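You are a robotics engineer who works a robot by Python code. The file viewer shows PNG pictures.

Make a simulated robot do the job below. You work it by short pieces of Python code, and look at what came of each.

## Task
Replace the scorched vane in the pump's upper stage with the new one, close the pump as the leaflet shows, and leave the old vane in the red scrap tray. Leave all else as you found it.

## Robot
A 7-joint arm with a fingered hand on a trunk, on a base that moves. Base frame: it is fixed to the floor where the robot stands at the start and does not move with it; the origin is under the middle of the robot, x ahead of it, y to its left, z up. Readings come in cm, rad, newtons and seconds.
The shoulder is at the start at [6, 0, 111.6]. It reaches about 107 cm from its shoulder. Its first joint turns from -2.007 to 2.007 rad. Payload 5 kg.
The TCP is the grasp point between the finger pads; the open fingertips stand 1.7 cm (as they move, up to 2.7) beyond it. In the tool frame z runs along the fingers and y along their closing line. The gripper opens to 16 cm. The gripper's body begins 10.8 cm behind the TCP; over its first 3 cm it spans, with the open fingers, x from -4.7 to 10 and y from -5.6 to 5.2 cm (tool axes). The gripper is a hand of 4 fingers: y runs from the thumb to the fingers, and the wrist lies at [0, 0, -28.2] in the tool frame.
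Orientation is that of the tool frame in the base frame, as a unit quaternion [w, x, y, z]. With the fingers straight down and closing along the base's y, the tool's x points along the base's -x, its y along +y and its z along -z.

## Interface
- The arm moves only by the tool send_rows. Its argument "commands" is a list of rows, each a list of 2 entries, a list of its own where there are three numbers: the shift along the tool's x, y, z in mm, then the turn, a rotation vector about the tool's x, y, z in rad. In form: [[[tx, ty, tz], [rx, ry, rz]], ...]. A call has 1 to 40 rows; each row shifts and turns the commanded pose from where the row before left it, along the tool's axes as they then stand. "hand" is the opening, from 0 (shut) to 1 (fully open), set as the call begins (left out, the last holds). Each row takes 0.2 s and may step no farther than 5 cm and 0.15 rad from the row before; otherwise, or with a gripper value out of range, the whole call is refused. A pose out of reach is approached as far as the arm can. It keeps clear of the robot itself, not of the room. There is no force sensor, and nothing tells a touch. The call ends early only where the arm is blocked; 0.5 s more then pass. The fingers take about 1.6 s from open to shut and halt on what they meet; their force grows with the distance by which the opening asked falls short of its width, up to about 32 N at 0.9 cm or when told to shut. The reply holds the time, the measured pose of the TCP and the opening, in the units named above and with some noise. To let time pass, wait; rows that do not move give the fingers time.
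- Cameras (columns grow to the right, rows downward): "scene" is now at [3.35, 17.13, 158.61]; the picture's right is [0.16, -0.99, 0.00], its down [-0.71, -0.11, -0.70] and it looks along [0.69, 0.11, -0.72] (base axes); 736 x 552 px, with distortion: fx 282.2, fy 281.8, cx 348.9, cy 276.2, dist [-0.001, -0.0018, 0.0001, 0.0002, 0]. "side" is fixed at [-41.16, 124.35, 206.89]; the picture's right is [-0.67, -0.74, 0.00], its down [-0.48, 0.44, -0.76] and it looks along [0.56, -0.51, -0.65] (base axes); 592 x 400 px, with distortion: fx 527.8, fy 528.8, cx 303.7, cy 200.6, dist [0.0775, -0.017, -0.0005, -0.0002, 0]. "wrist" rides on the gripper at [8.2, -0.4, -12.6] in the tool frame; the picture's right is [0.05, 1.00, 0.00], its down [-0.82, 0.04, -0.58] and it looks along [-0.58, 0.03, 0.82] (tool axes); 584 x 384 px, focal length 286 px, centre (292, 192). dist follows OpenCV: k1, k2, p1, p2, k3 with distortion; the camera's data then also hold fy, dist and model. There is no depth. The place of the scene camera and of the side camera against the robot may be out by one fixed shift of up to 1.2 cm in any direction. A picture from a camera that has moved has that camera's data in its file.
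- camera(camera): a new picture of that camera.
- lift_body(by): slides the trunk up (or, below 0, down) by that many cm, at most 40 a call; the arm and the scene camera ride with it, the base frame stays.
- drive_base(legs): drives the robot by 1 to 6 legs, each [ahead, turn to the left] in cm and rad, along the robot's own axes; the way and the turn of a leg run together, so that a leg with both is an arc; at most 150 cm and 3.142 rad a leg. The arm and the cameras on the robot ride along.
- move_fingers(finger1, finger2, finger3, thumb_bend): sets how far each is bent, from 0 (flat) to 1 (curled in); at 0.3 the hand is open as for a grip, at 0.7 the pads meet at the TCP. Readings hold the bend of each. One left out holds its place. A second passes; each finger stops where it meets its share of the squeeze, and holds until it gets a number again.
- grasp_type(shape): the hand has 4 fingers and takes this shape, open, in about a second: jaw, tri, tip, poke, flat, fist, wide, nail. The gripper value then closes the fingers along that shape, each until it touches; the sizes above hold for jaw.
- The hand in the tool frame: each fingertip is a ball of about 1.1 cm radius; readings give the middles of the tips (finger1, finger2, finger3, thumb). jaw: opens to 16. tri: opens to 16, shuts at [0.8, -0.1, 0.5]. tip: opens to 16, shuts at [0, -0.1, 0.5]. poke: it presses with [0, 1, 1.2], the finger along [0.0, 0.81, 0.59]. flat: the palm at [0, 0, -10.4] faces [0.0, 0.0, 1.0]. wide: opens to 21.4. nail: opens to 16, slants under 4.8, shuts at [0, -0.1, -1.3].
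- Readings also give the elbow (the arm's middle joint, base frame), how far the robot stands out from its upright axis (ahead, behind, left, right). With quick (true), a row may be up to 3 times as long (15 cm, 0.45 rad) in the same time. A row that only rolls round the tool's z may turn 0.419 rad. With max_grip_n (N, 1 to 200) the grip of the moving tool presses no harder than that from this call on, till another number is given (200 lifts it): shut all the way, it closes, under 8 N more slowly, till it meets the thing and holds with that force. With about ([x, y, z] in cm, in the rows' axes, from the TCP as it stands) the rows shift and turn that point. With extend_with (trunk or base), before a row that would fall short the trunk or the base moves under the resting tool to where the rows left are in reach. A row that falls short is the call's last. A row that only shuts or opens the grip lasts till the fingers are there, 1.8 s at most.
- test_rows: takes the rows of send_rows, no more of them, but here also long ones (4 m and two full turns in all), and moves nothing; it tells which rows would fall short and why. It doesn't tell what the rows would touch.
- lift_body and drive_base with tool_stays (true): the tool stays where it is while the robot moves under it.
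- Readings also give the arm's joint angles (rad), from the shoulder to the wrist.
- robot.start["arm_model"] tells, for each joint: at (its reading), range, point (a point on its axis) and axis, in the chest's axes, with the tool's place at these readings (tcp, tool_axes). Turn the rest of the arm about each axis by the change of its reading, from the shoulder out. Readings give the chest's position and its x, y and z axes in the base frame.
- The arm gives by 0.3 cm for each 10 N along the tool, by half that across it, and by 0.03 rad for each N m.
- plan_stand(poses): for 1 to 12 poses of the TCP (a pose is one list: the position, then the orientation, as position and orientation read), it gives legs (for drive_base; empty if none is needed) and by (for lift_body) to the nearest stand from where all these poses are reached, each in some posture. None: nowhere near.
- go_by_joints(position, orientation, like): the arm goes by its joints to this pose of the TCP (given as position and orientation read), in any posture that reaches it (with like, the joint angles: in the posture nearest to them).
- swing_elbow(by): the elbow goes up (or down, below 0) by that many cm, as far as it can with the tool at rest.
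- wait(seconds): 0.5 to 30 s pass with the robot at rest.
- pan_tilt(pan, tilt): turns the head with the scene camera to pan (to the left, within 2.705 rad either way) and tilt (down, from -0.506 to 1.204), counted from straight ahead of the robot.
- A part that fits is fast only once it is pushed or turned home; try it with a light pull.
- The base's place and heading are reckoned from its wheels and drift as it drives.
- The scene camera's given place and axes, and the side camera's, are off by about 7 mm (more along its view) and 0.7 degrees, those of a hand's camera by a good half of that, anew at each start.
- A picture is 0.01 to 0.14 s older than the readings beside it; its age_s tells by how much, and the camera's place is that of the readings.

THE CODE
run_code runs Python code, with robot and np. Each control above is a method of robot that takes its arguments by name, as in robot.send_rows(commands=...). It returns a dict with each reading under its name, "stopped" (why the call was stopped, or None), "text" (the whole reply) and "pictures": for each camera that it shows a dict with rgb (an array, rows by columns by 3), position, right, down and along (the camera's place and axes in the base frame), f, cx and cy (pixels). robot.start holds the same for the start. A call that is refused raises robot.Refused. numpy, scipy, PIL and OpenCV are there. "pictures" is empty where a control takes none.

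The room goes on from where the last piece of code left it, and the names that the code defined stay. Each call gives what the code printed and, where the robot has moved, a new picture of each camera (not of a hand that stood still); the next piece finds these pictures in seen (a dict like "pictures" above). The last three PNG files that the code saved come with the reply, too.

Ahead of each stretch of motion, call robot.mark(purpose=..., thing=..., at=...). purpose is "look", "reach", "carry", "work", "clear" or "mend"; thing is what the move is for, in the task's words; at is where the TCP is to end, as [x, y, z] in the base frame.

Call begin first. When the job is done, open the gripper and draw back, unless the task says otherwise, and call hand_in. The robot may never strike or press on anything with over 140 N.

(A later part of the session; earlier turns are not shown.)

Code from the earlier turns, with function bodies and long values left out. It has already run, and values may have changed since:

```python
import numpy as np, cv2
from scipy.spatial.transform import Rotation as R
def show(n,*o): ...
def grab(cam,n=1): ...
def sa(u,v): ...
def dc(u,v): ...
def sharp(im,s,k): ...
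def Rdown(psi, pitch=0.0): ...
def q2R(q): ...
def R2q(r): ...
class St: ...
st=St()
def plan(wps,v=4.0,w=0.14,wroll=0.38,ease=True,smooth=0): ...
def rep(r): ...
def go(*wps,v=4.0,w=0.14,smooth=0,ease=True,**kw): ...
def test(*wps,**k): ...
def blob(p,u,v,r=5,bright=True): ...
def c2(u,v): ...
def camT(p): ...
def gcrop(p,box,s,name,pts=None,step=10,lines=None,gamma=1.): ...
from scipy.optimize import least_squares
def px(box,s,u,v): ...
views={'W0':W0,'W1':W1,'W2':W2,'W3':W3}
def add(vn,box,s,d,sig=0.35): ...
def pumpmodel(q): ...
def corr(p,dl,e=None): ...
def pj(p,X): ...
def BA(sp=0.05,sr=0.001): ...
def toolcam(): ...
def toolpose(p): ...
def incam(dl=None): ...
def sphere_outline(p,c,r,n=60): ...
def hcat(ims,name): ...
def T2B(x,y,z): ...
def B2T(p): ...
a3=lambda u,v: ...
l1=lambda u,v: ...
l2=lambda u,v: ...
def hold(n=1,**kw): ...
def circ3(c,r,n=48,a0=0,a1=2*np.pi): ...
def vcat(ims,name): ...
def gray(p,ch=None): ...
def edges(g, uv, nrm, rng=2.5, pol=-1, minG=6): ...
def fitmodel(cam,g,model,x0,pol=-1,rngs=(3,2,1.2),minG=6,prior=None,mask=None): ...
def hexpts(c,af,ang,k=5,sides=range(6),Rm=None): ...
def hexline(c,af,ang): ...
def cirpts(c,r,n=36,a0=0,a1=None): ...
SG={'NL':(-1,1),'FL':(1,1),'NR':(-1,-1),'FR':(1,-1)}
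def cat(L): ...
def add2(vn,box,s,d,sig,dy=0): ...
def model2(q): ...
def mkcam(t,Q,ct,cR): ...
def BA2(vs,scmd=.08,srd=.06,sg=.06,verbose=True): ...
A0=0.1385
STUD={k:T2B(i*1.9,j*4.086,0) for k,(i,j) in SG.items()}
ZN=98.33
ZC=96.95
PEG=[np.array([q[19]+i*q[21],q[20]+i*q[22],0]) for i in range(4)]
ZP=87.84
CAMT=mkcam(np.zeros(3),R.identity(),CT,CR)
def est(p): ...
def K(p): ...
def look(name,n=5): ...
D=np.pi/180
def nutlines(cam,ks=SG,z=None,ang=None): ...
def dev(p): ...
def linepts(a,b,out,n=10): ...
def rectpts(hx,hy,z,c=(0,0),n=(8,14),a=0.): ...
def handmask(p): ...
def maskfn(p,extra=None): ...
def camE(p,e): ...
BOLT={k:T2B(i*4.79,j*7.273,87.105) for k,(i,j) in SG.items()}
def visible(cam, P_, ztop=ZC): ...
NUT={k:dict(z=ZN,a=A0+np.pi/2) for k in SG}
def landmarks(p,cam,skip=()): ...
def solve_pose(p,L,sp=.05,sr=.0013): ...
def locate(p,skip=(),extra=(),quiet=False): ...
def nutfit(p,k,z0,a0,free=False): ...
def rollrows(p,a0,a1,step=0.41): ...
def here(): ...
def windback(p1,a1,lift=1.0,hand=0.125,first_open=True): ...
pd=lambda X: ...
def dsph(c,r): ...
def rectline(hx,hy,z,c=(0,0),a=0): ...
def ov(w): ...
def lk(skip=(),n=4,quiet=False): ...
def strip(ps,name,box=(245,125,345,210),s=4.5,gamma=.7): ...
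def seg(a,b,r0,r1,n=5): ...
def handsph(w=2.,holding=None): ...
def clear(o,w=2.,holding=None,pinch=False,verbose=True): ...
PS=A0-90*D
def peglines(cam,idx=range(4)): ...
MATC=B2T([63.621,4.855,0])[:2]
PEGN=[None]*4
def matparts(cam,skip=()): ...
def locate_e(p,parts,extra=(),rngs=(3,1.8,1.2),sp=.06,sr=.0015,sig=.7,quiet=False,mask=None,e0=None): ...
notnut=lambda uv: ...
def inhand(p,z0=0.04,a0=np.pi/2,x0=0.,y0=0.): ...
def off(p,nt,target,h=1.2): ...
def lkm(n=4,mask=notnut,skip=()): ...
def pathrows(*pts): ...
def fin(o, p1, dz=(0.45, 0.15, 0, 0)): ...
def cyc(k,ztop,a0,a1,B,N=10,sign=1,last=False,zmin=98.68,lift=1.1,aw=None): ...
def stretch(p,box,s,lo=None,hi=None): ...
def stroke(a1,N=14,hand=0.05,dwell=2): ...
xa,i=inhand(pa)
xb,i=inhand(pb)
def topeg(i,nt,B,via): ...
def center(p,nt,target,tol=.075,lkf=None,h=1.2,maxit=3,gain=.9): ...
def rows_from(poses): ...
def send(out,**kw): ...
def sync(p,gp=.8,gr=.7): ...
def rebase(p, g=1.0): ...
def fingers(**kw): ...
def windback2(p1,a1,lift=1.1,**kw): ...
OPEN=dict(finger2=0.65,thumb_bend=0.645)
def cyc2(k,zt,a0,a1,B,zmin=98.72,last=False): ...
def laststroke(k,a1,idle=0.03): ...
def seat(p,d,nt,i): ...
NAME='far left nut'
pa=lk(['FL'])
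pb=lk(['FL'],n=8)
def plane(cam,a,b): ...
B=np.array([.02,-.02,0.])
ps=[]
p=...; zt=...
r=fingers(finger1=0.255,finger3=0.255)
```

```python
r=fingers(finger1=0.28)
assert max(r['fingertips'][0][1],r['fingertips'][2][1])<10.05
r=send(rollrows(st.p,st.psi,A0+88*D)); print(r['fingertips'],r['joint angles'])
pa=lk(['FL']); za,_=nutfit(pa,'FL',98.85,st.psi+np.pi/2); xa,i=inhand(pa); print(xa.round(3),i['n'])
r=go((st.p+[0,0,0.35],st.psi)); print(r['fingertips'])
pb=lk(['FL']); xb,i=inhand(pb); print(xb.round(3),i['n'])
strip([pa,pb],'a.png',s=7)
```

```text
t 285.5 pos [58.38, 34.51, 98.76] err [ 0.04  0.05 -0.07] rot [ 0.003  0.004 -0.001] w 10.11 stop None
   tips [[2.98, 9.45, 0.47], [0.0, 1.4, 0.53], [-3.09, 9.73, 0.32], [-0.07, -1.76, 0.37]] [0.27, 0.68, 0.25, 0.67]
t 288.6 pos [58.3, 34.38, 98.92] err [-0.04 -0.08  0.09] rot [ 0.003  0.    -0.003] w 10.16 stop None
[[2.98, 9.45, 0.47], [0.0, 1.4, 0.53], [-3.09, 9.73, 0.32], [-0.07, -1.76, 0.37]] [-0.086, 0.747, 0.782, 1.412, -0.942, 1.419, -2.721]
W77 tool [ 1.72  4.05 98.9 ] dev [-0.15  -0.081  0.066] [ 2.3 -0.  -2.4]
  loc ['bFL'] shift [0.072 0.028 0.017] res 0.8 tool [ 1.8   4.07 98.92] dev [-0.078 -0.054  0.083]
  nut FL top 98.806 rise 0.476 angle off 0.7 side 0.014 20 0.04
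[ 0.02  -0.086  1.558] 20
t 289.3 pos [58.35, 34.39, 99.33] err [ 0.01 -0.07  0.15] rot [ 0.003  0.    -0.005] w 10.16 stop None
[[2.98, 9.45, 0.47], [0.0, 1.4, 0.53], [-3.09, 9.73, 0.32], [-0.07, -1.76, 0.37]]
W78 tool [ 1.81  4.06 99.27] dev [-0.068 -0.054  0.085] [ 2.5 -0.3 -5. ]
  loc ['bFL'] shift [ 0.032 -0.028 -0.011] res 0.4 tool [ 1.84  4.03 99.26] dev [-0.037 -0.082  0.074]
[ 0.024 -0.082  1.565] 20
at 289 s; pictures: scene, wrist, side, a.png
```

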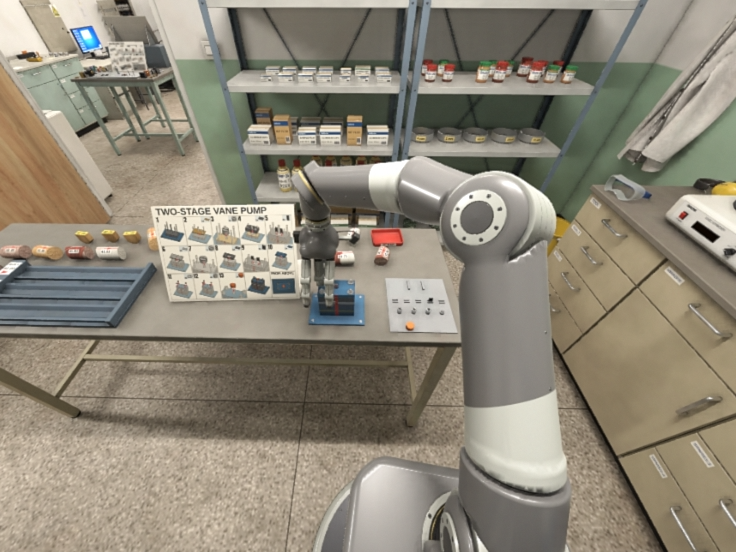

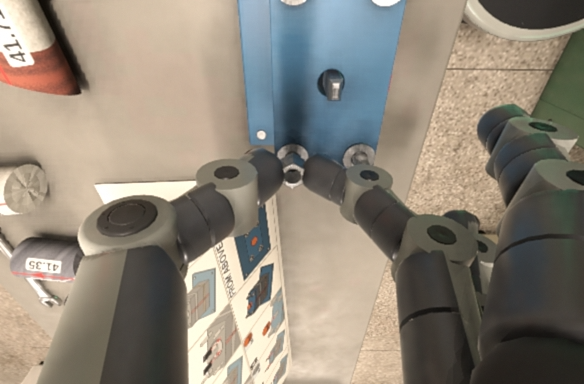

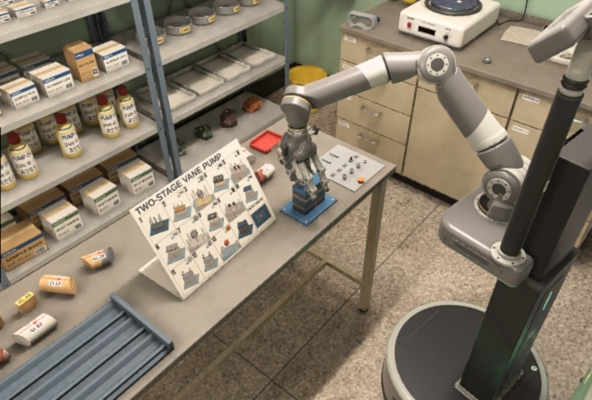

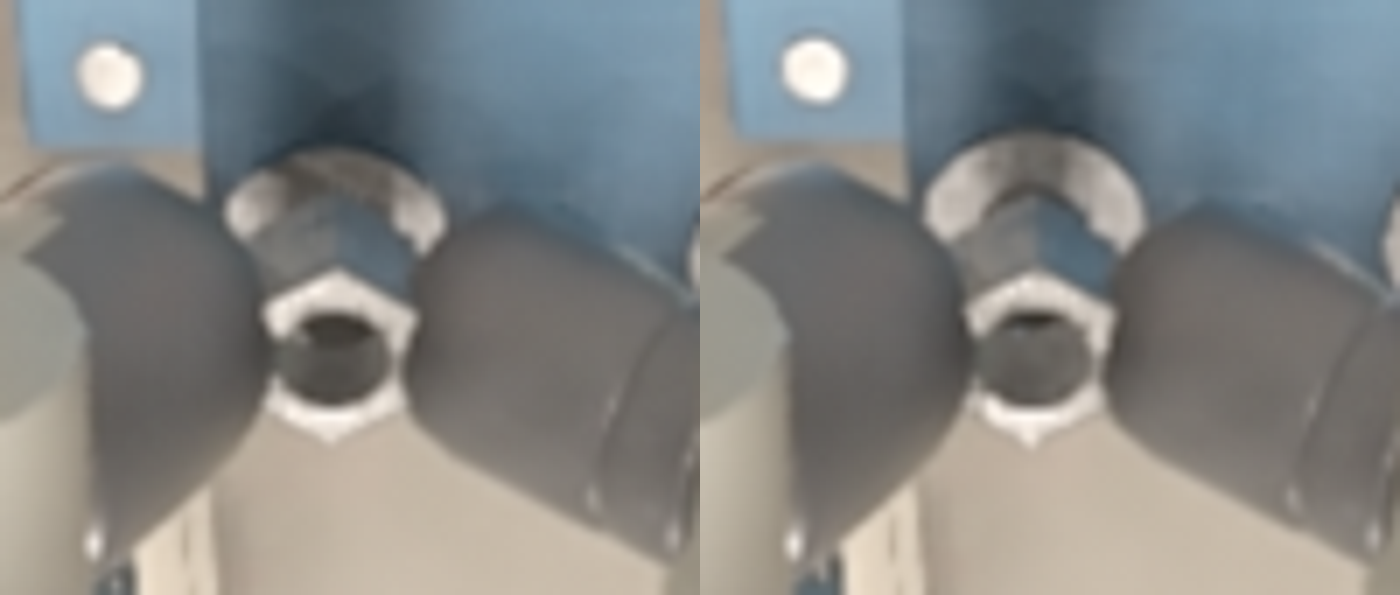

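```python
NUT['FL']=None
nt=np.array([.04,-.085,.08])
p,d=topeg(3,nt,np.array([.08,.05,0]),[(st.p+[0,0,2.4],st.psi),(T2B(-.5,-22,101.3),A0-45*D)])
x,inf=inhand(p,nt[2],x0=nt[0],y0=nt[1])
if inf['n']>=13 and np.hypot(*(x[:2]-nt[:2]))<.15:
    nt[:2]=.5*nt[:2]+.5*x[:2]
    p,d=center(p,nt,PEG[3]+[0,0,ZP+.2],tol=.11,gain=.65)
    if np.hypot(*d[:2])<.11: p=seat(p,d,nt,3)
```

```text
clear {'pump': 1.4, 'table': 1.1, 'vane': 3.5}
t 295.3 pos [60.2, -2.22, 89.26] err [-0.38  0.11 -0.11] rot [ 0.001  0.004 -0.003] w 10.16 stop None
W79 tool [ -1.28 -32.53  89.31] dev [-0.306  0.067 -0.057] [ 1.   3.2 -2.7]
  loc_e n 32 / 48 med 0.26 shift [ 0.031 -0.022 -0.015] [ 0.1 -0.2  0.1] tool [ -1.25 -32.56  89.3 ] dev [-0.274  0.046 -0.071]
  inhand [-0.038 -0.083  1.543] 18
  offset [-0.358 -0.002 -0.021]
  offset [-0.352 -0.041 -0.021]
t 295.9 pos [60.53, -2.36, 89.4] err [-0.28 -0.06  0.02] rot [-0.     0.006 -0.003] w 10.16 stop None
W80 tool [ -0.93 -32.6   89.36] dev [-0.177  0.022 -0.022] [-0.4  3.1 -1.9]
  loc_e n 27 / 47 med 0.29 shift [-0.018  0.105 -0.03 ] [-0.1  0.  -0.1] tool [ -0.93 -32.49  89.33] dev [-0.194  0.127 -0.052]
  offset [-0.043  0.064  0.013]
t 297.1 pos [60.63, -2.24, 88.7] err [-0.2   0.09 -0.01] rot [-0.     0.006 -0.003] w 9.88 stop None
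W81 tool [ -0.99 -32.65  88.65] dev [-0.252 -0.005 -0.057] [ 0.2  4.4 -2.1]
  loc_e n 24 / 40 med 0.24 shift [ 0.011  0.059 -0.036] [-0.1 -0.3 -0.1] tool [ -0.97 -32.59  88.62] dev [-0.241  0.054 -0.093]
  offset [-0.07  -0.04  -0.011]
  inhand [-0.048 -0.04   1.574] 3
at 297 s; pictures: scene, wrist, side, a.png
```

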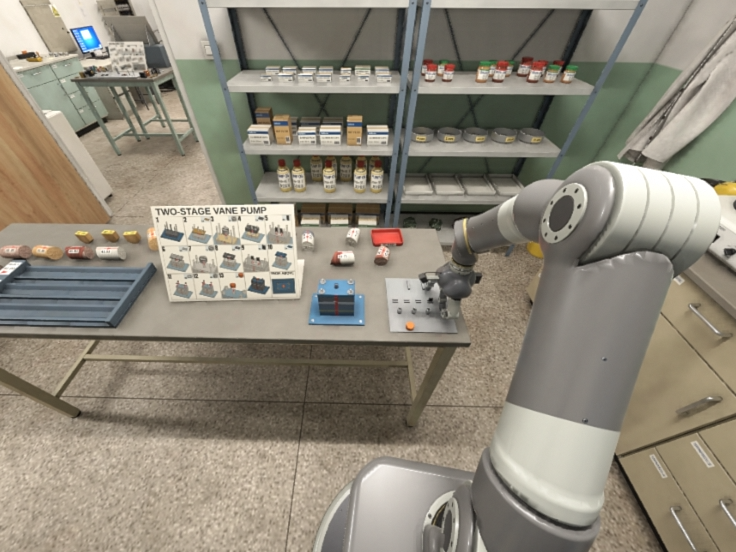

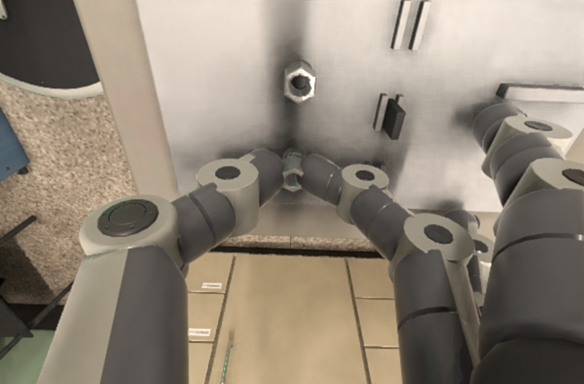

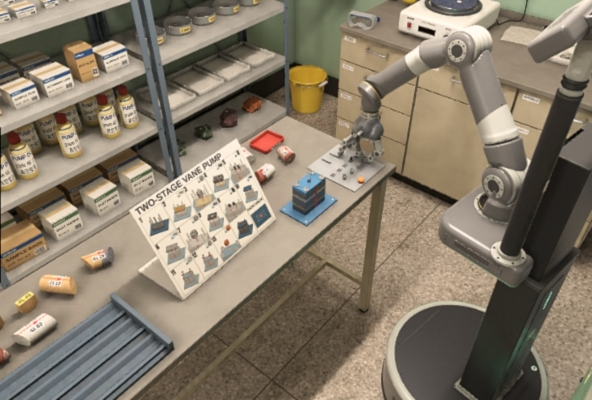

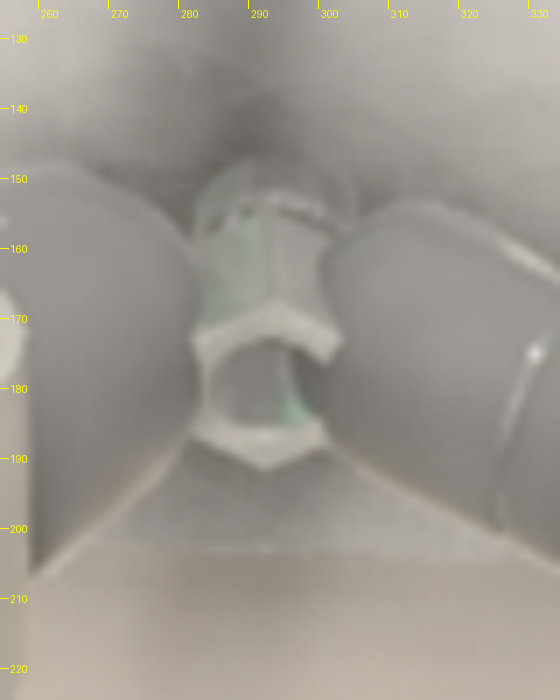

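```python
robot.mark(purpose='mend',thing=NAME,at=list(PEG[3]+[0,0,88.6]))
pbad=p
r=send(pathrows(st.p+[0,0,.3],st.p+[0,0,.55])); print(r['fingertips'])
p=lkm(n=10)
hcat([stretch(w,(270,130,318,198),10,20,170) for w in (views['W80'],pbad,p)],'a.png')
```

```text
t 298.0 pos [60.72, -2.48, 89.01] err [-0.11 -0.15 -0.25] rot [-0.     0.003 -0.003] w 9.87 stop None
[[3.0, 9.29, 0.48], [0.02, 1.17, 0.48], [-3.09, 9.73, 0.32], [-0.07, -1.76, 0.37]]
W82 tool [ -0.87 -32.77  89.08] dev [-0.119 -0.109 -0.179] [ 0.3  2.5 -1.5]
  loc_e n 21 / 49 med 0.16 shift [-0.022  0.103 -0.006] [ 0.   0.1 -0.1] tool [ -0.88 -32.67  89.08] dev [-0.141 -0.006 -0.185]
at 298 s; pictures: scene, wrist, side, a.png
```

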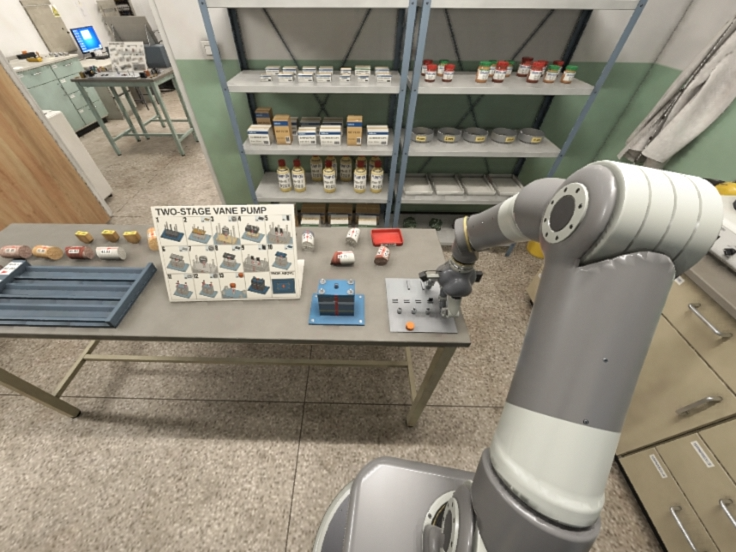

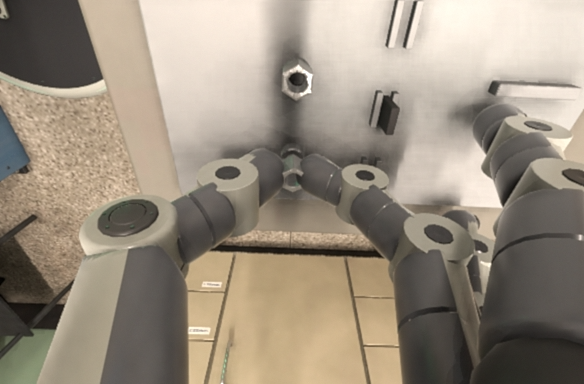

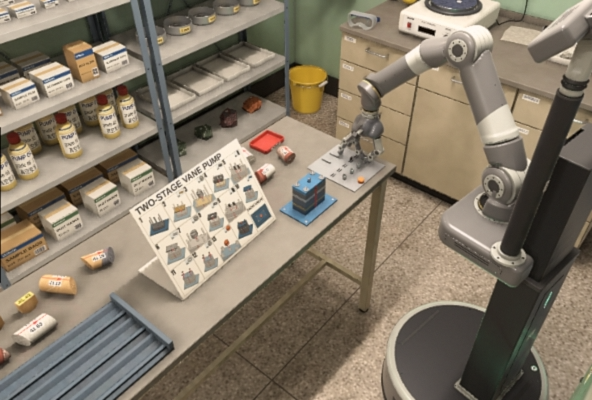

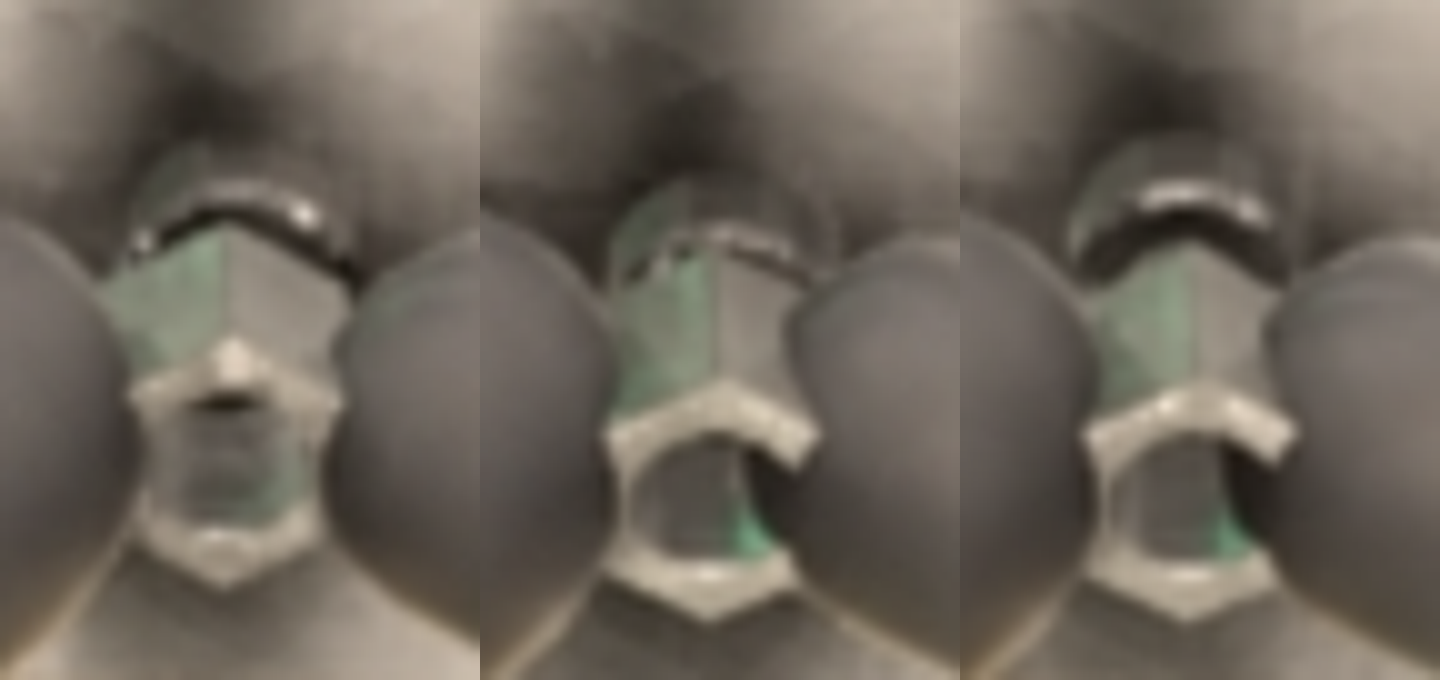

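```python
def nutmodel(x,H=1.2,af=1.29):
    # x: centre of top (3), rotvec (3), in the tool frame; returns top and bottom corners, corner 0 towards the camera
    a=np.arange(6)*np.pi/3; c=np.stack([np.cos(a),np.sin(a),0*a],1)*af/np.sqrt(3); Rm=R.from_rotvec(x[3:6])
    return x[:3]+Rm.apply(c),x[:3]+Rm.apply(c+[0,0,H]),x[:3]+Rm.apply([0,0,H]),Rm
def fitcorners(top,bot,piv=None):
    def f(x):
        t,b,_,Rm=nutmodel(x); r=[pj(CAMT,t[k])[0]-v for k,v in top.items()]+[pj(CAMT,b[k])[0]-v for k,v in bot.items()]
        s=(0.5-x[2])/Rm.apply([0,0,1])[2]; c=x[:3]+Rm.apply([0,0,s])
        return np.r_[np.ravel(r)/.35,(c[0]-piv)/.03]
    s=least_squares(f,[0,0,0,0,0,0]); print(s.x.round(3),'bottom',nutmodel(s.x)[2].round(3),np.abs(s.fun).max().round(1)); return s.x
b_=lambda u,v,k:np.array(px((270,130),10,u-480*k,v))
x0=fitcorners({0:b_(236,335,0),3:b_(224,590,0),5:b_(128,395,0),1:b_(345,405,0)},{0:b_(224,220,0)},0.)
x1=fitcorners({0:b_(1197,380,2),3:b_(1184,622,2),5:b_(1082,433,2),1:b_(1302,432,2),4:b_(1085,572,2)},{0:b_(1190,238,2)},0.)
cam=p['cam']; t,b,bc,_=nutmodel(x1)
L=[pj(cam,circ3(PEG[3]+[0,0,z],r_)) for z,r_ in((86.66,.64),(87.33,.63),(87.82,.32))]+[pj(CAMT,t[[0,1,2,3,4,5,0]]),pj(CAMT,b[[5,0,1]])]
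print('bottom-peg',p['t']+p['Q'].apply(bc)-PEG[3])
hcat([gcrop(p,(270,130,318,198),11,None,lines=L,gamma=.55),gcrop(p,(230,40,420,200),4.5,None,pts=p['E'],gamma=.8)],'a.png')
```

```text
[-0.029 -0.058  0.106  0.073 -0.011  0.014] bottom [-0.042 -0.146  1.302] 5.8
[-0.068 -0.031 -0.169  0.04   0.056 -0.053] bottom [-0.002 -0.081  1.028] 6.9
bottom-peg [ 0.03654677 -0.10212326 88.0487673 ]
at 298 s; pictures: a.png
```

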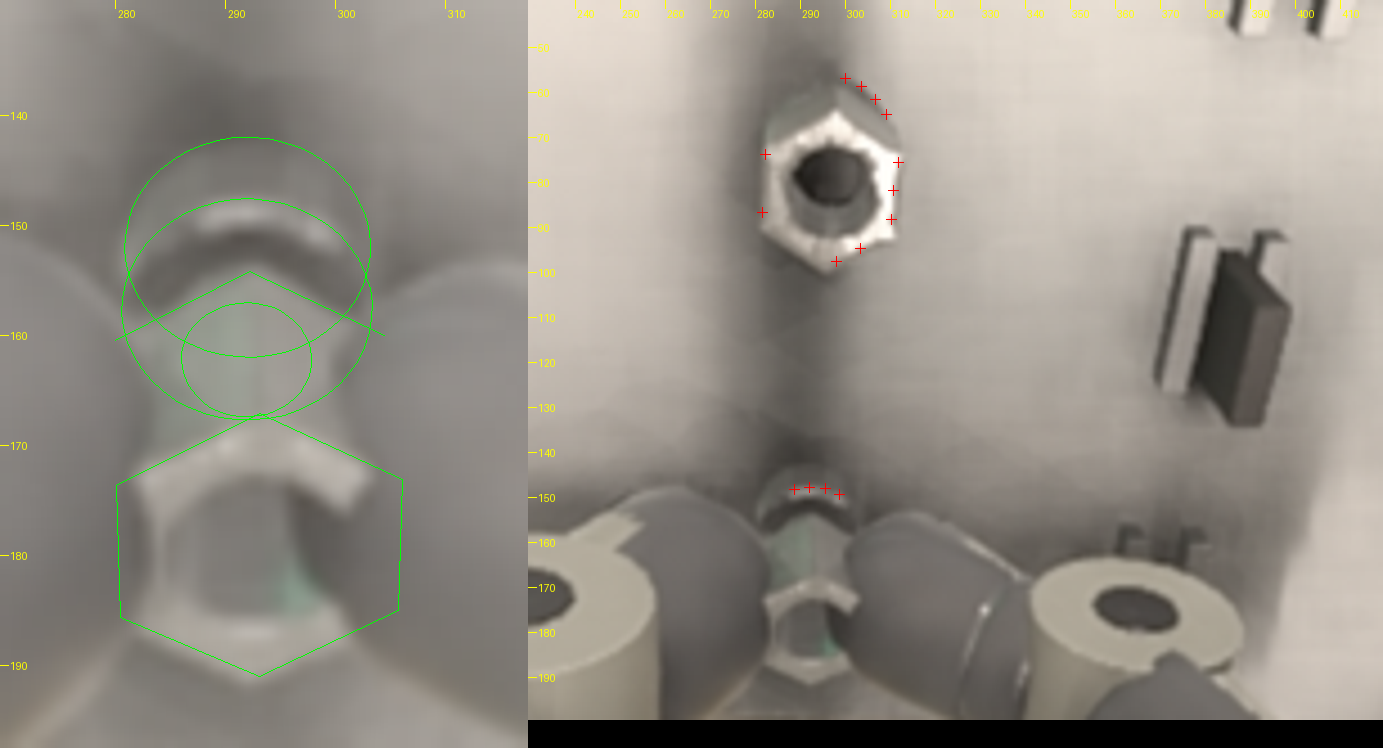

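```python
def fitcorners(top,bot,piv=0.,H=1.2):
    def f(x):
        t,b,_,Rm=nutmodel(x,H); r=[pj(CAMT,t[k])[0]-v for k,v in top.items()]+[pj(CAMT,b[k])[0]-v for k,v in bot.items()]
        s=(0.5-x[2])/Rm.apply([0,0,1])[2]; c=x[:3]+Rm.apply([0,0,s])
        return np.r_[np.ravel(r)/.35,(c[0]-piv)/.03,x[3]/.04,x[5]/.04]
    s=least_squares(f,[0,0,0,0,0,0]); print(s.x.round(3),'bottom',nutmodel(s.x,H)[2].round(3),np.abs(s.fun).max().round(1)); return s.x
for H in (1.1,1.2):
    x0=fitcorners({0:b_(236,335,0),3:b_(224,590,0)},{0:b_(224,220,0)},0.,H)
    x1=fitcorners({0:b_(1197,380,2),3:b_(1184,622,2)},{0:b_(1190,238,2)},0.,H)
    bc=nutmodel(x1,H)[2]; print('bottom-peg',p['t']+p['Q'].apply(bc)-PEG[3], B2T(p['t']+p['Q'].apply(bc))-B2T(PEG[3]))
```

```text
[ 0.019 -0.07   0.031  0.044  0.016 -0.014] bottom [ 0.036 -0.119  1.129] 2.2
[-0.037 -0.063 -0.219  0.03   0.1   -0.011] bottom [ 0.072 -0.096  0.875] 3.8
bottom-peg [ 0.01192667 -0.03070209 88.20181566] [ 0.01 -0.03 88.2 ]
[ 0.018 -0.07   0.016  0.042 -0.009 -0.013] bottom [ 0.007 -0.12   1.214] 1.1
[-0.04  -0.063 -0.24   0.027  0.082 -0.011] bottom [ 0.057 -0.096  0.956] 2.0
bottom-peg [ 0.01390973 -0.045349   88.12140116] [ 0.01 -0.05 88.12]
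at 298 s; pictures: none, as the robot has not moved
```

```python
bc=np.array([.06,-.09,.95])
r=send(pathrows(st.p+[.06,0.02,-.25]))
p=lkm(n=8); print('bottom-peg',B2T(p['t']+p['Q'].apply(bc))-B2T(PEG[3]))
cam=p['cam']; L=[pj(cam,circ3(PEG[3]+[0,0,z],r_)) for z,r_ in((86.66,.64),(87.33,.63))]
hcat([gcrop(p,(270,130,318,198),11,None,lines=L,gamma=.55),stretch(p,(270,130,318,198),11,20,170)],'a.png')
```

```text
t 298.5 pos [60.71, -2.34, 88.89] err [-0.18 -0.03 -0.12] rot [-0.     0.006 -0.003] w 9.87 stop None
W83 tool [ -0.86 -32.67  88.82] dev [-0.18  -0.027 -0.188] [-0.6  4.3 -2. ]
  loc_e n 18 / 41 med 0.3 shift [-0.01   0.118 -0.013] [-0.1  0.1 -0.2] tool [ -0.85 -32.55  88.81] dev [-0.19   0.091 -0.201]
bottom-peg [ 0.04  0.07 87.86]
at 298 s; pictures: scene, wrist, side, a.png
```

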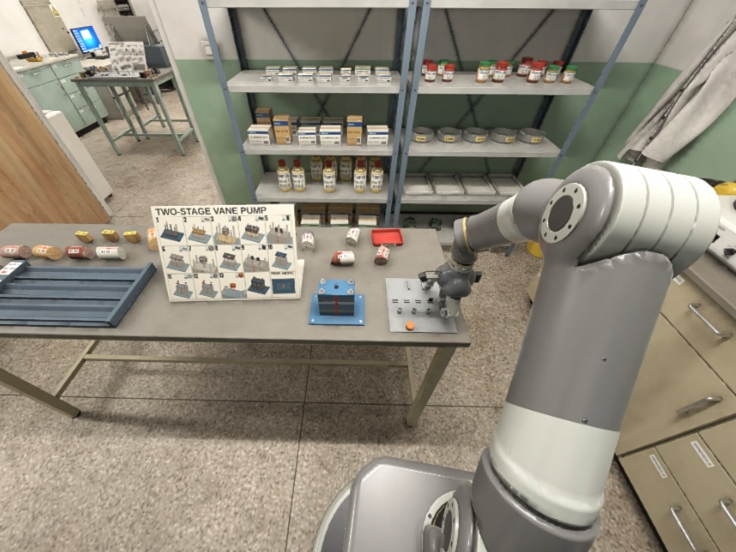

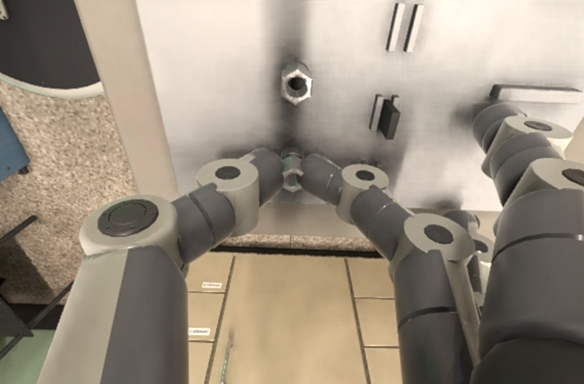

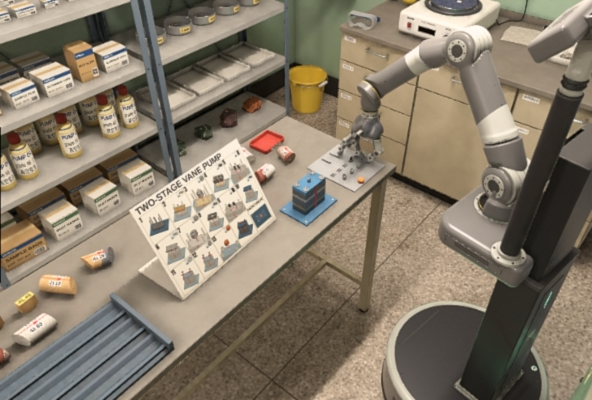

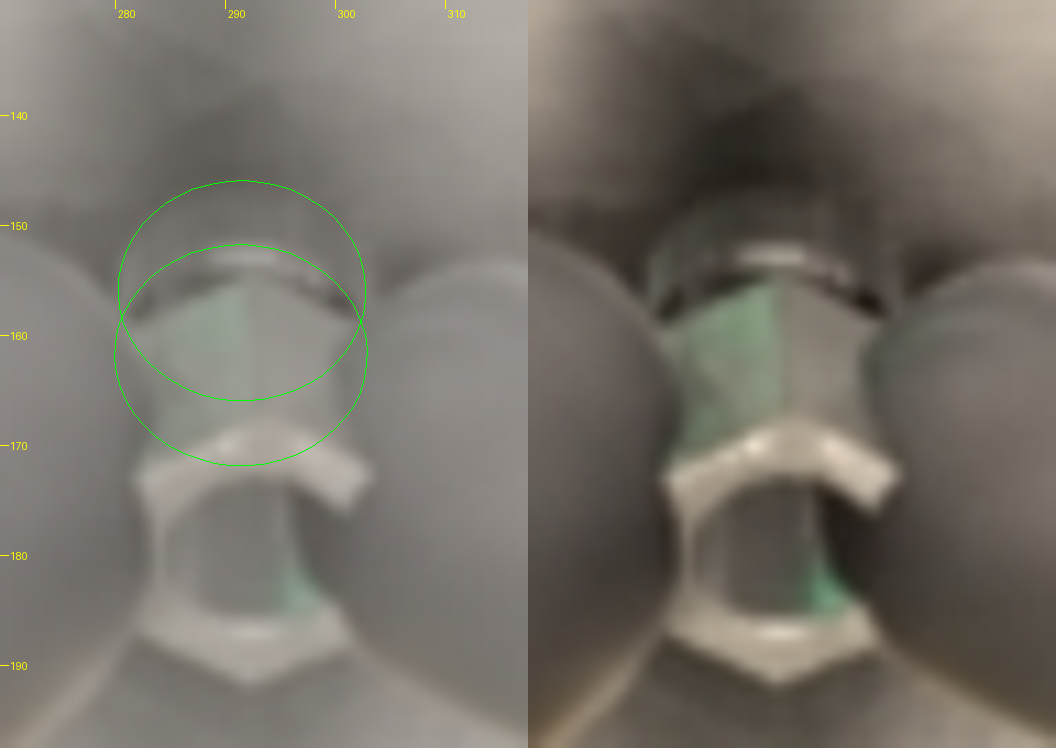

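```python
p0=st.p+[-.01,-.03,0]
r=send(pathrows(p0+[0,0,-.1],p0+[0,0,-.22],p0+[0,0,-.32]))
pprev=p; p=lkm(n=8); print('bottom-peg',B2T(p['t']+p['Q'].apply(bc))-B2T(PEG[3]))
hcat([stretch(w,(270,130,318,198),11,20,170) for w in (pprev,p)],'a.png')
```

```text
t 299.4 pos [60.66, -2.38, 88.6] err [-0.22 -0.04 -0.09] rot [-0.     0.006 -0.003] w 9.87 stop None
W84 tool [ -0.91 -32.69  88.55] dev [-0.224 -0.021 -0.146] [ 0.3  3.8 -2.7]
  loc_e n 23 / 40 med 0.22 shift [ 0.015  0.088 -0.007] [-0.1  0.1 -0.2] tool [ -0.88 -32.6   88.54] dev [-0.208  0.067 -0.153]
bottom-peg [ 0.    0.02 87.59]
at 299 s; pictures: scene, wrist, side, a.png
```

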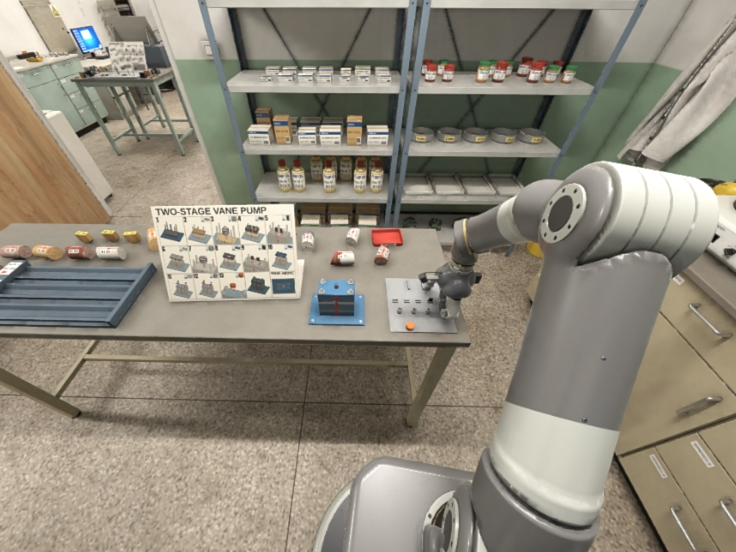

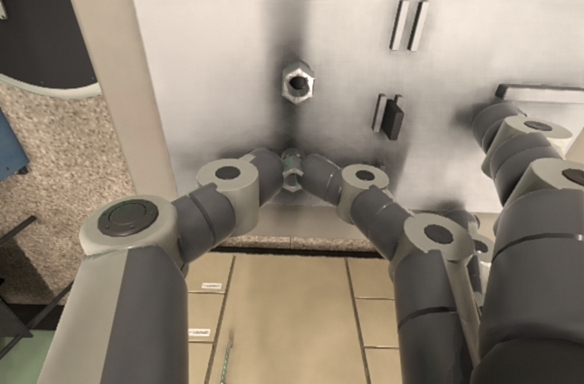

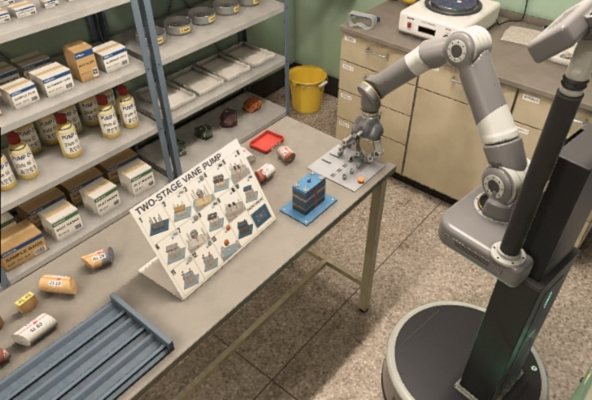

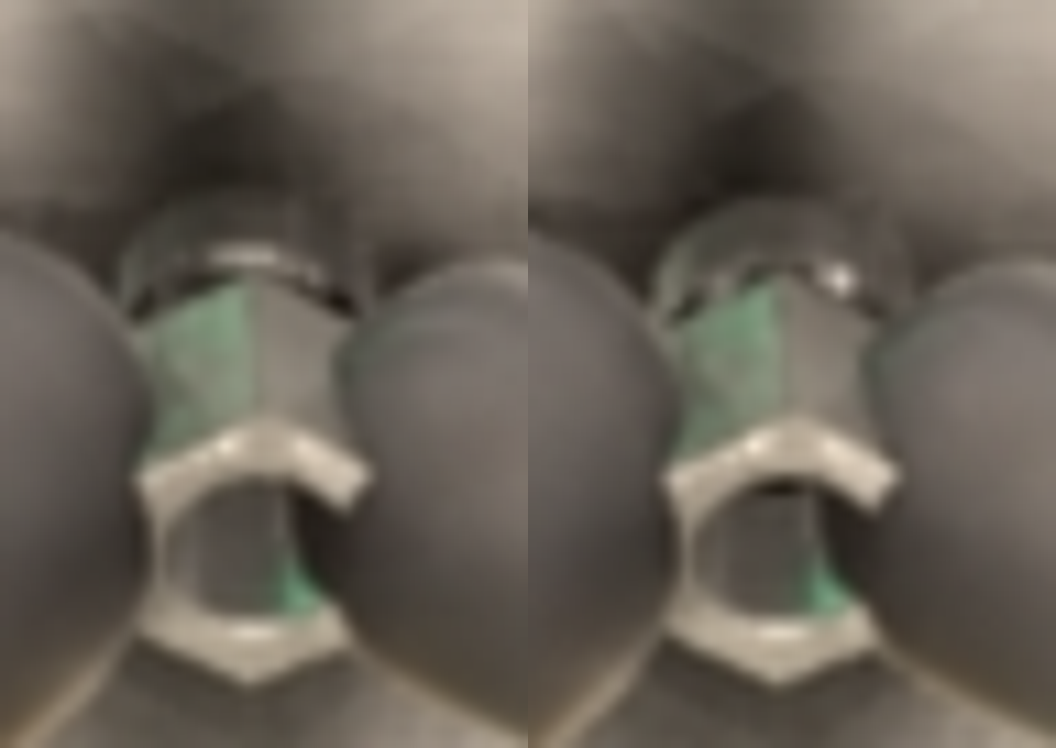

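```python
r=send(pathrows(st.p+[0,0,-.15]))
robot.mark(purpose='clear',thing=NAME,at=list(st.p+[0,0,3]))
r=fingers(finger2=0.65,thumb_bend=0.645)
pq=lkm(n=6)
hcat([stretch(pq,(255,130,335,200),9,20,190),stretch(pq,(355,80,420,145),10,10,200)],'a.png')
```

```text
t 299.9 pos [60.67, -2.3, 88.39] err [-0.21  0.04 -0.15] rot [-0.     0.006 -0.003] w 9.87 stop None
t 300.8 pos [60.66, -2.3, 88.4] err [-0.22  0.04 -0.14] rot [-0.     0.006 -0.003] w 10.64 stop None
   tips [[3.0, 9.29, 0.48], [0.0, 1.79, 0.66], [-3.09, 9.73, 0.32], [0.05, -2.42, 0.33]] [0.28, 0.67, 0.25, 0.64]
W85 tool [ -0.89 -32.68  88.39] dev [-0.206 -0.017 -0.156] [-0.1  4.2 -1.6]
  loc_e n 26 / 40 med 0.27 shift [-0.002  0.105  0.032] [-0.2  0.1  0. ] tool [ -0.88 -32.58  88.42] dev [-0.208  0.088 -0.124]
at 301 s; pictures: scene, wrist, side, a.png
```

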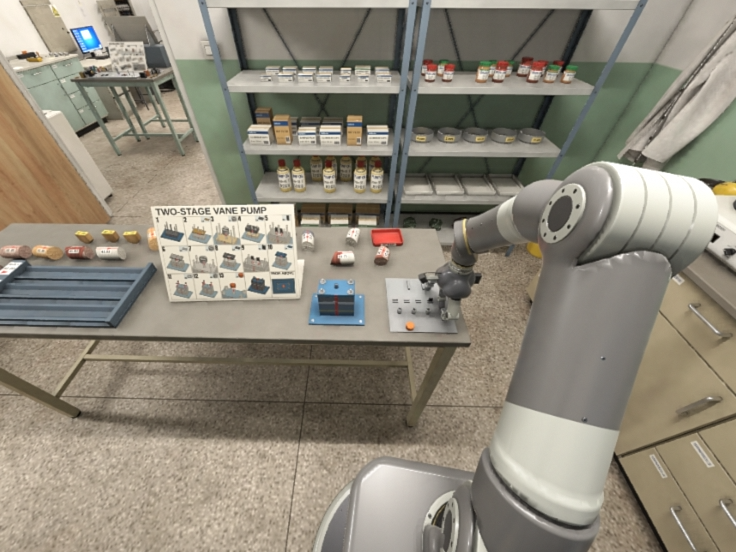

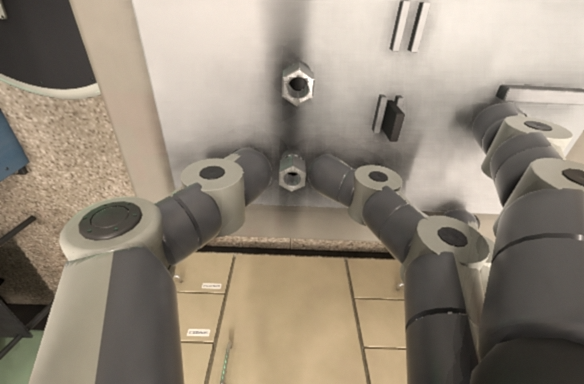

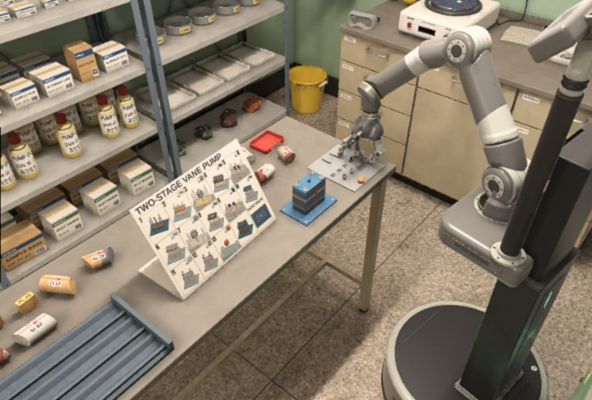

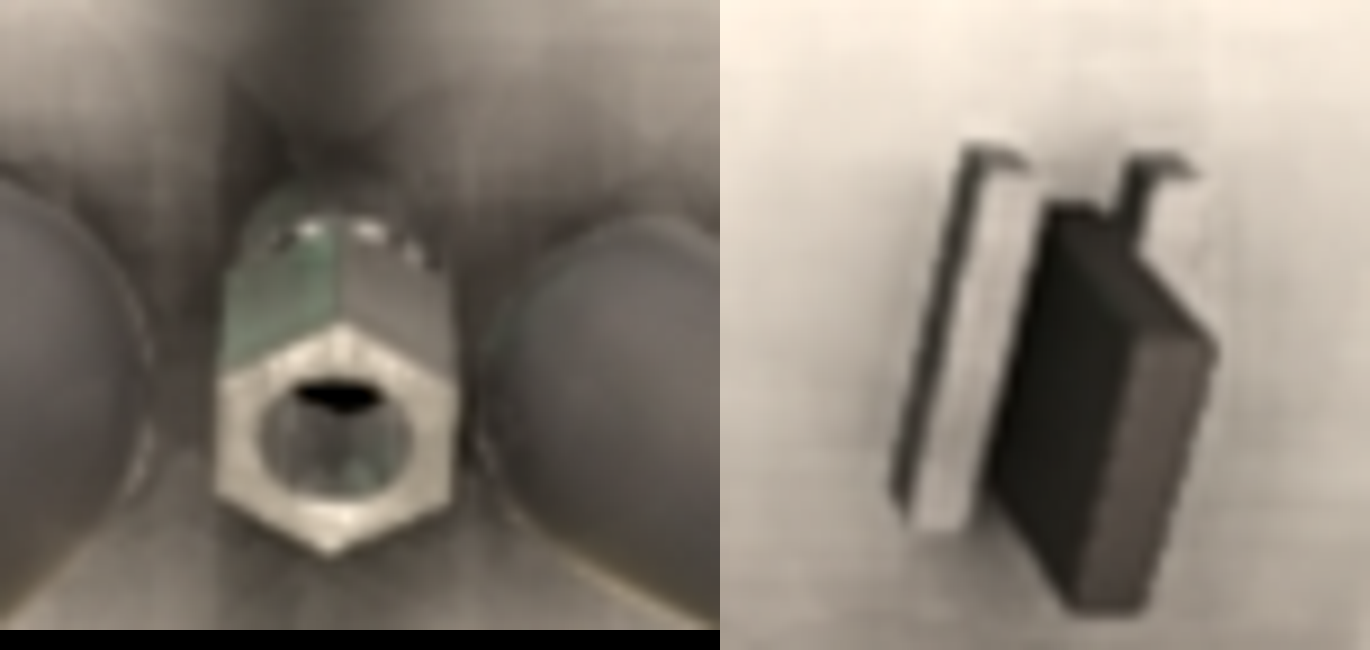

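```python
PEGN[3]=dict(d=np.zeros(3),a=PS+np.pi/2); rebase(pq,.7)
r=go((st.p+[0,0,6.5],st.psi),v=2.5)
NAME='pump cover'
robot.mark(purpose='reach',thing=NAME,at=list(T2B(0,0,97.1)))
r=robot.grasp_type(shape='jaw'); rep(r)
t1=T2B(0,0,100.6)
o=plan([(T2B(-.3,-18,102.5),PS),(t1+[0,0,1.2],PS)],smooth=2.5); o=fin(o,t1,(.4,0))
r=send(o,hand=0.48); print(r['fingertips'])
p=lk(n=8); gcrop(p,(190,20,410,260),5,'a.png',gamma=.9)
```

```text
t 302.0 pos [60.69, -2.24, 94.95] err [-0.04  0.04 -0.01] rot [-0.     0.003 -0.001] w 10.64 stop None
t 302.9 pos [60.69, -2.25, 94.93] err [-0.04  0.03 -0.03] rot [-0.     0.006 -0.001] w 16.0 stop None
t 306.0 pos [57.04, 29.94, 100.63] err [-0.01 -0.19  0.03] rot [-0.     0.006 -0.003] w 7.66 stop None
[[2.96, 4.86, 0.59], [-0.03, 4.91, 0.57], [-2.99, 4.91, 0.68], [0.03, -5.01, 0.41]]
W86 tool [ -0.02  -0.17 100.58] dev [ 0.005 -0.172 -0.018] [-0.1  4.3 -1.6]
  loc [] shift [0. 0. 0.] res None tool [ -0.02  -0.17 100.58] dev [ 0.005 -0.172 -0.018]
at 306 s; pictures: scene, wrist, side, a.png
```

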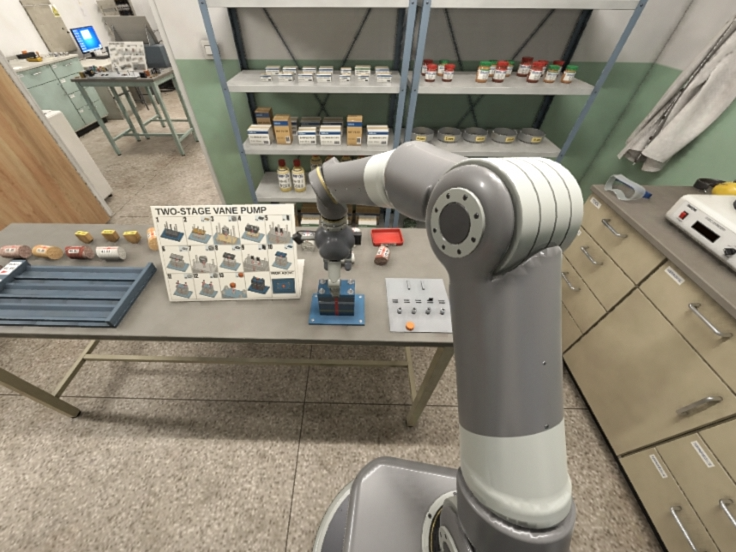

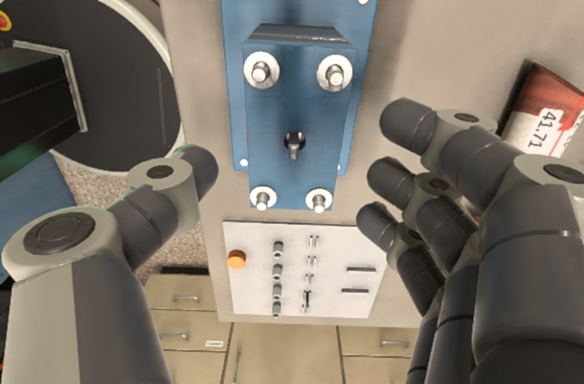

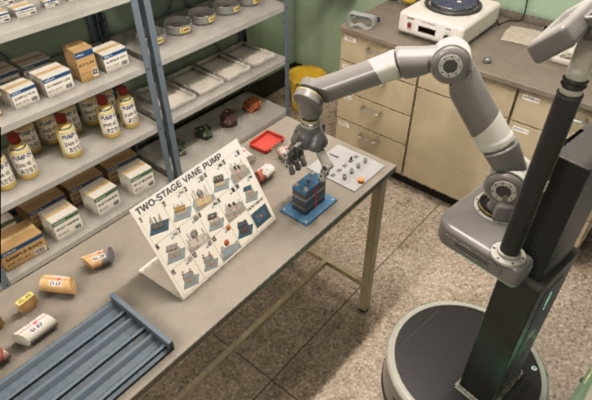

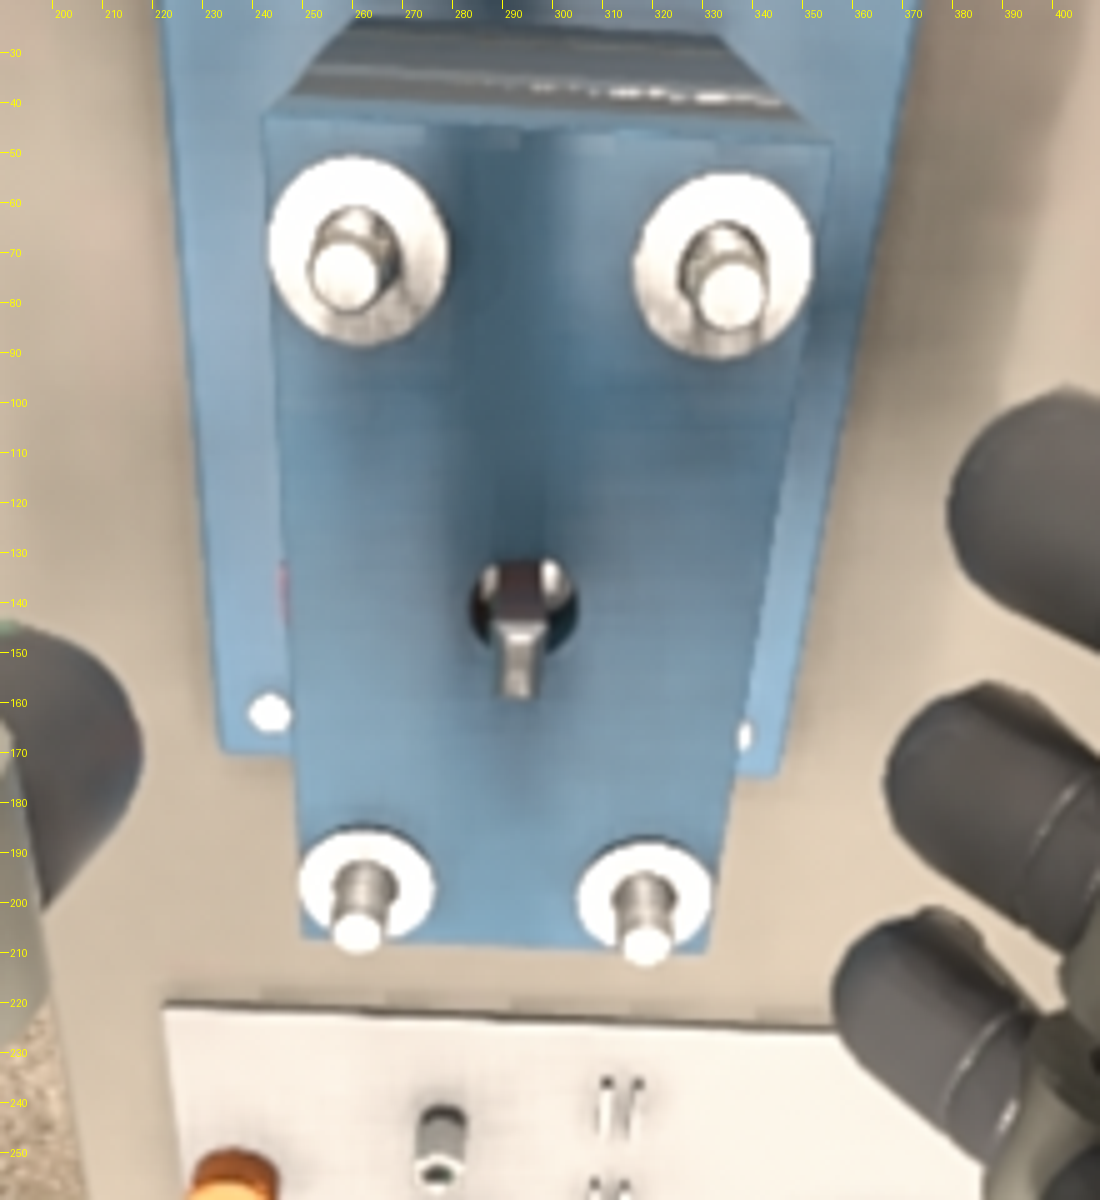

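```python
def studfit(p,cam,k,z):
    g=gray(p); best=None
    for d in((0,0),(.08,0),(-.08,0),(0,.08),(0,-.08)):
        x,i=fitmodel(cam,g,lambda x:cirpts([x[0],x[1],z],x[2],24),[*(STUD[k][:2]+d),.31],rngs=(2,1.3,1),prior=[.3,.3,.03])
        sc=i['n']-20*i['rms']
        if best is None or sc>best[0]: best=(sc,x,i)
    return best[1],best[2]
ex=[('bNR',BOLT['NR'],np.array(px((190,20),5,270,712)),.4),('bFL',BOLT['FL'],np.array(blob(p,362,2+0,2)),3.),('mNL',T2B(MATC[0]-10.938,MATC[1]+9.945,86.58),np.array(px((190,20),5,163,1002)),.5)]
SU={'NL':(343,273),'FL':(732,293),'NR':(356,932),'FR':(648,944)}
for zs in (98.1,98.2,98.3):
    L=ex+[('s'+k,STUD[k]+[0,0,zs],np.array(px((190,20),5,*v)),.3) for k,v in SU.items()]
    e,res=solve_pose(p,L); print(zs,e.round(3),(res**2).sum().round(1),(e[:3]**2).sum()/.0025)
for w in ('W67','W69','W72','W76','W60','W49'):
    cam=views[w]['cam']
    for k in SG:
        if k=='FL' or (k=='FR' and w in('W49','W60')): continue
        if maskfn(views[w])(pj(cam,circ3(STUD[k]+[0,0,98.2],.5,8))).all():
            x,i=studfit(views[w],cam,k,98.2); X=np.r_[x[:2],98.2]; o=cam['position']; dvec=X-o
            s=((STUD[k]-o)[:2]@dvec[:2])/(dvec[:2]@dvec[:2]); print(w,k,'z',(o+s*dvec)[2].round(2),'r',x[2].round(3),i['n'],round(i['rms'],2))
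w=views['W72']; cam=w['cam']
L=[pj(cam,rectline(2.866,5.255,z)) for z in (ZC,96.0)]
w2=views['W69']; L2=[pj(w2['cam'],rectline(2.866,5.255,z)) for z in (ZC,96.0)]
vcat([gcrop(w,(265,75,470,185),6,None,lines=L,gamma=.7),gcrop(w2,(260,45,480,165),5.6,None,lines=L2,gamma=.7)],'a.png')
```

```text
98.1 [ 0.075  0.01  -0.045 -0.002  0.    -0.   ] 15.8 3.0886051096448552
98.2 [ 0.076 -0.001  0.022 -0.001  0.    -0.001] 8.9 2.5138396926252105
98.3 [ 0.078 -0.011  0.09  -0.001 -0.    -0.001] 7.1 5.688381551770797
W67 NR z 98.23 r 0.298 24 0.08
W67 FR z 98.25 r 0.301 24 0.08
W69 NL z 98.2 r 0.382 17 0.14
W72 NL z 98.13 r 0.358 14 0.12
W76 NL z 98.21 r 0.319 19 0.11
W60 NR z 98.18 r 0.286 18 0.06
W49 NL z 98.2 r 0.286 24 0.05
at 306 s; pictures: a.png
```

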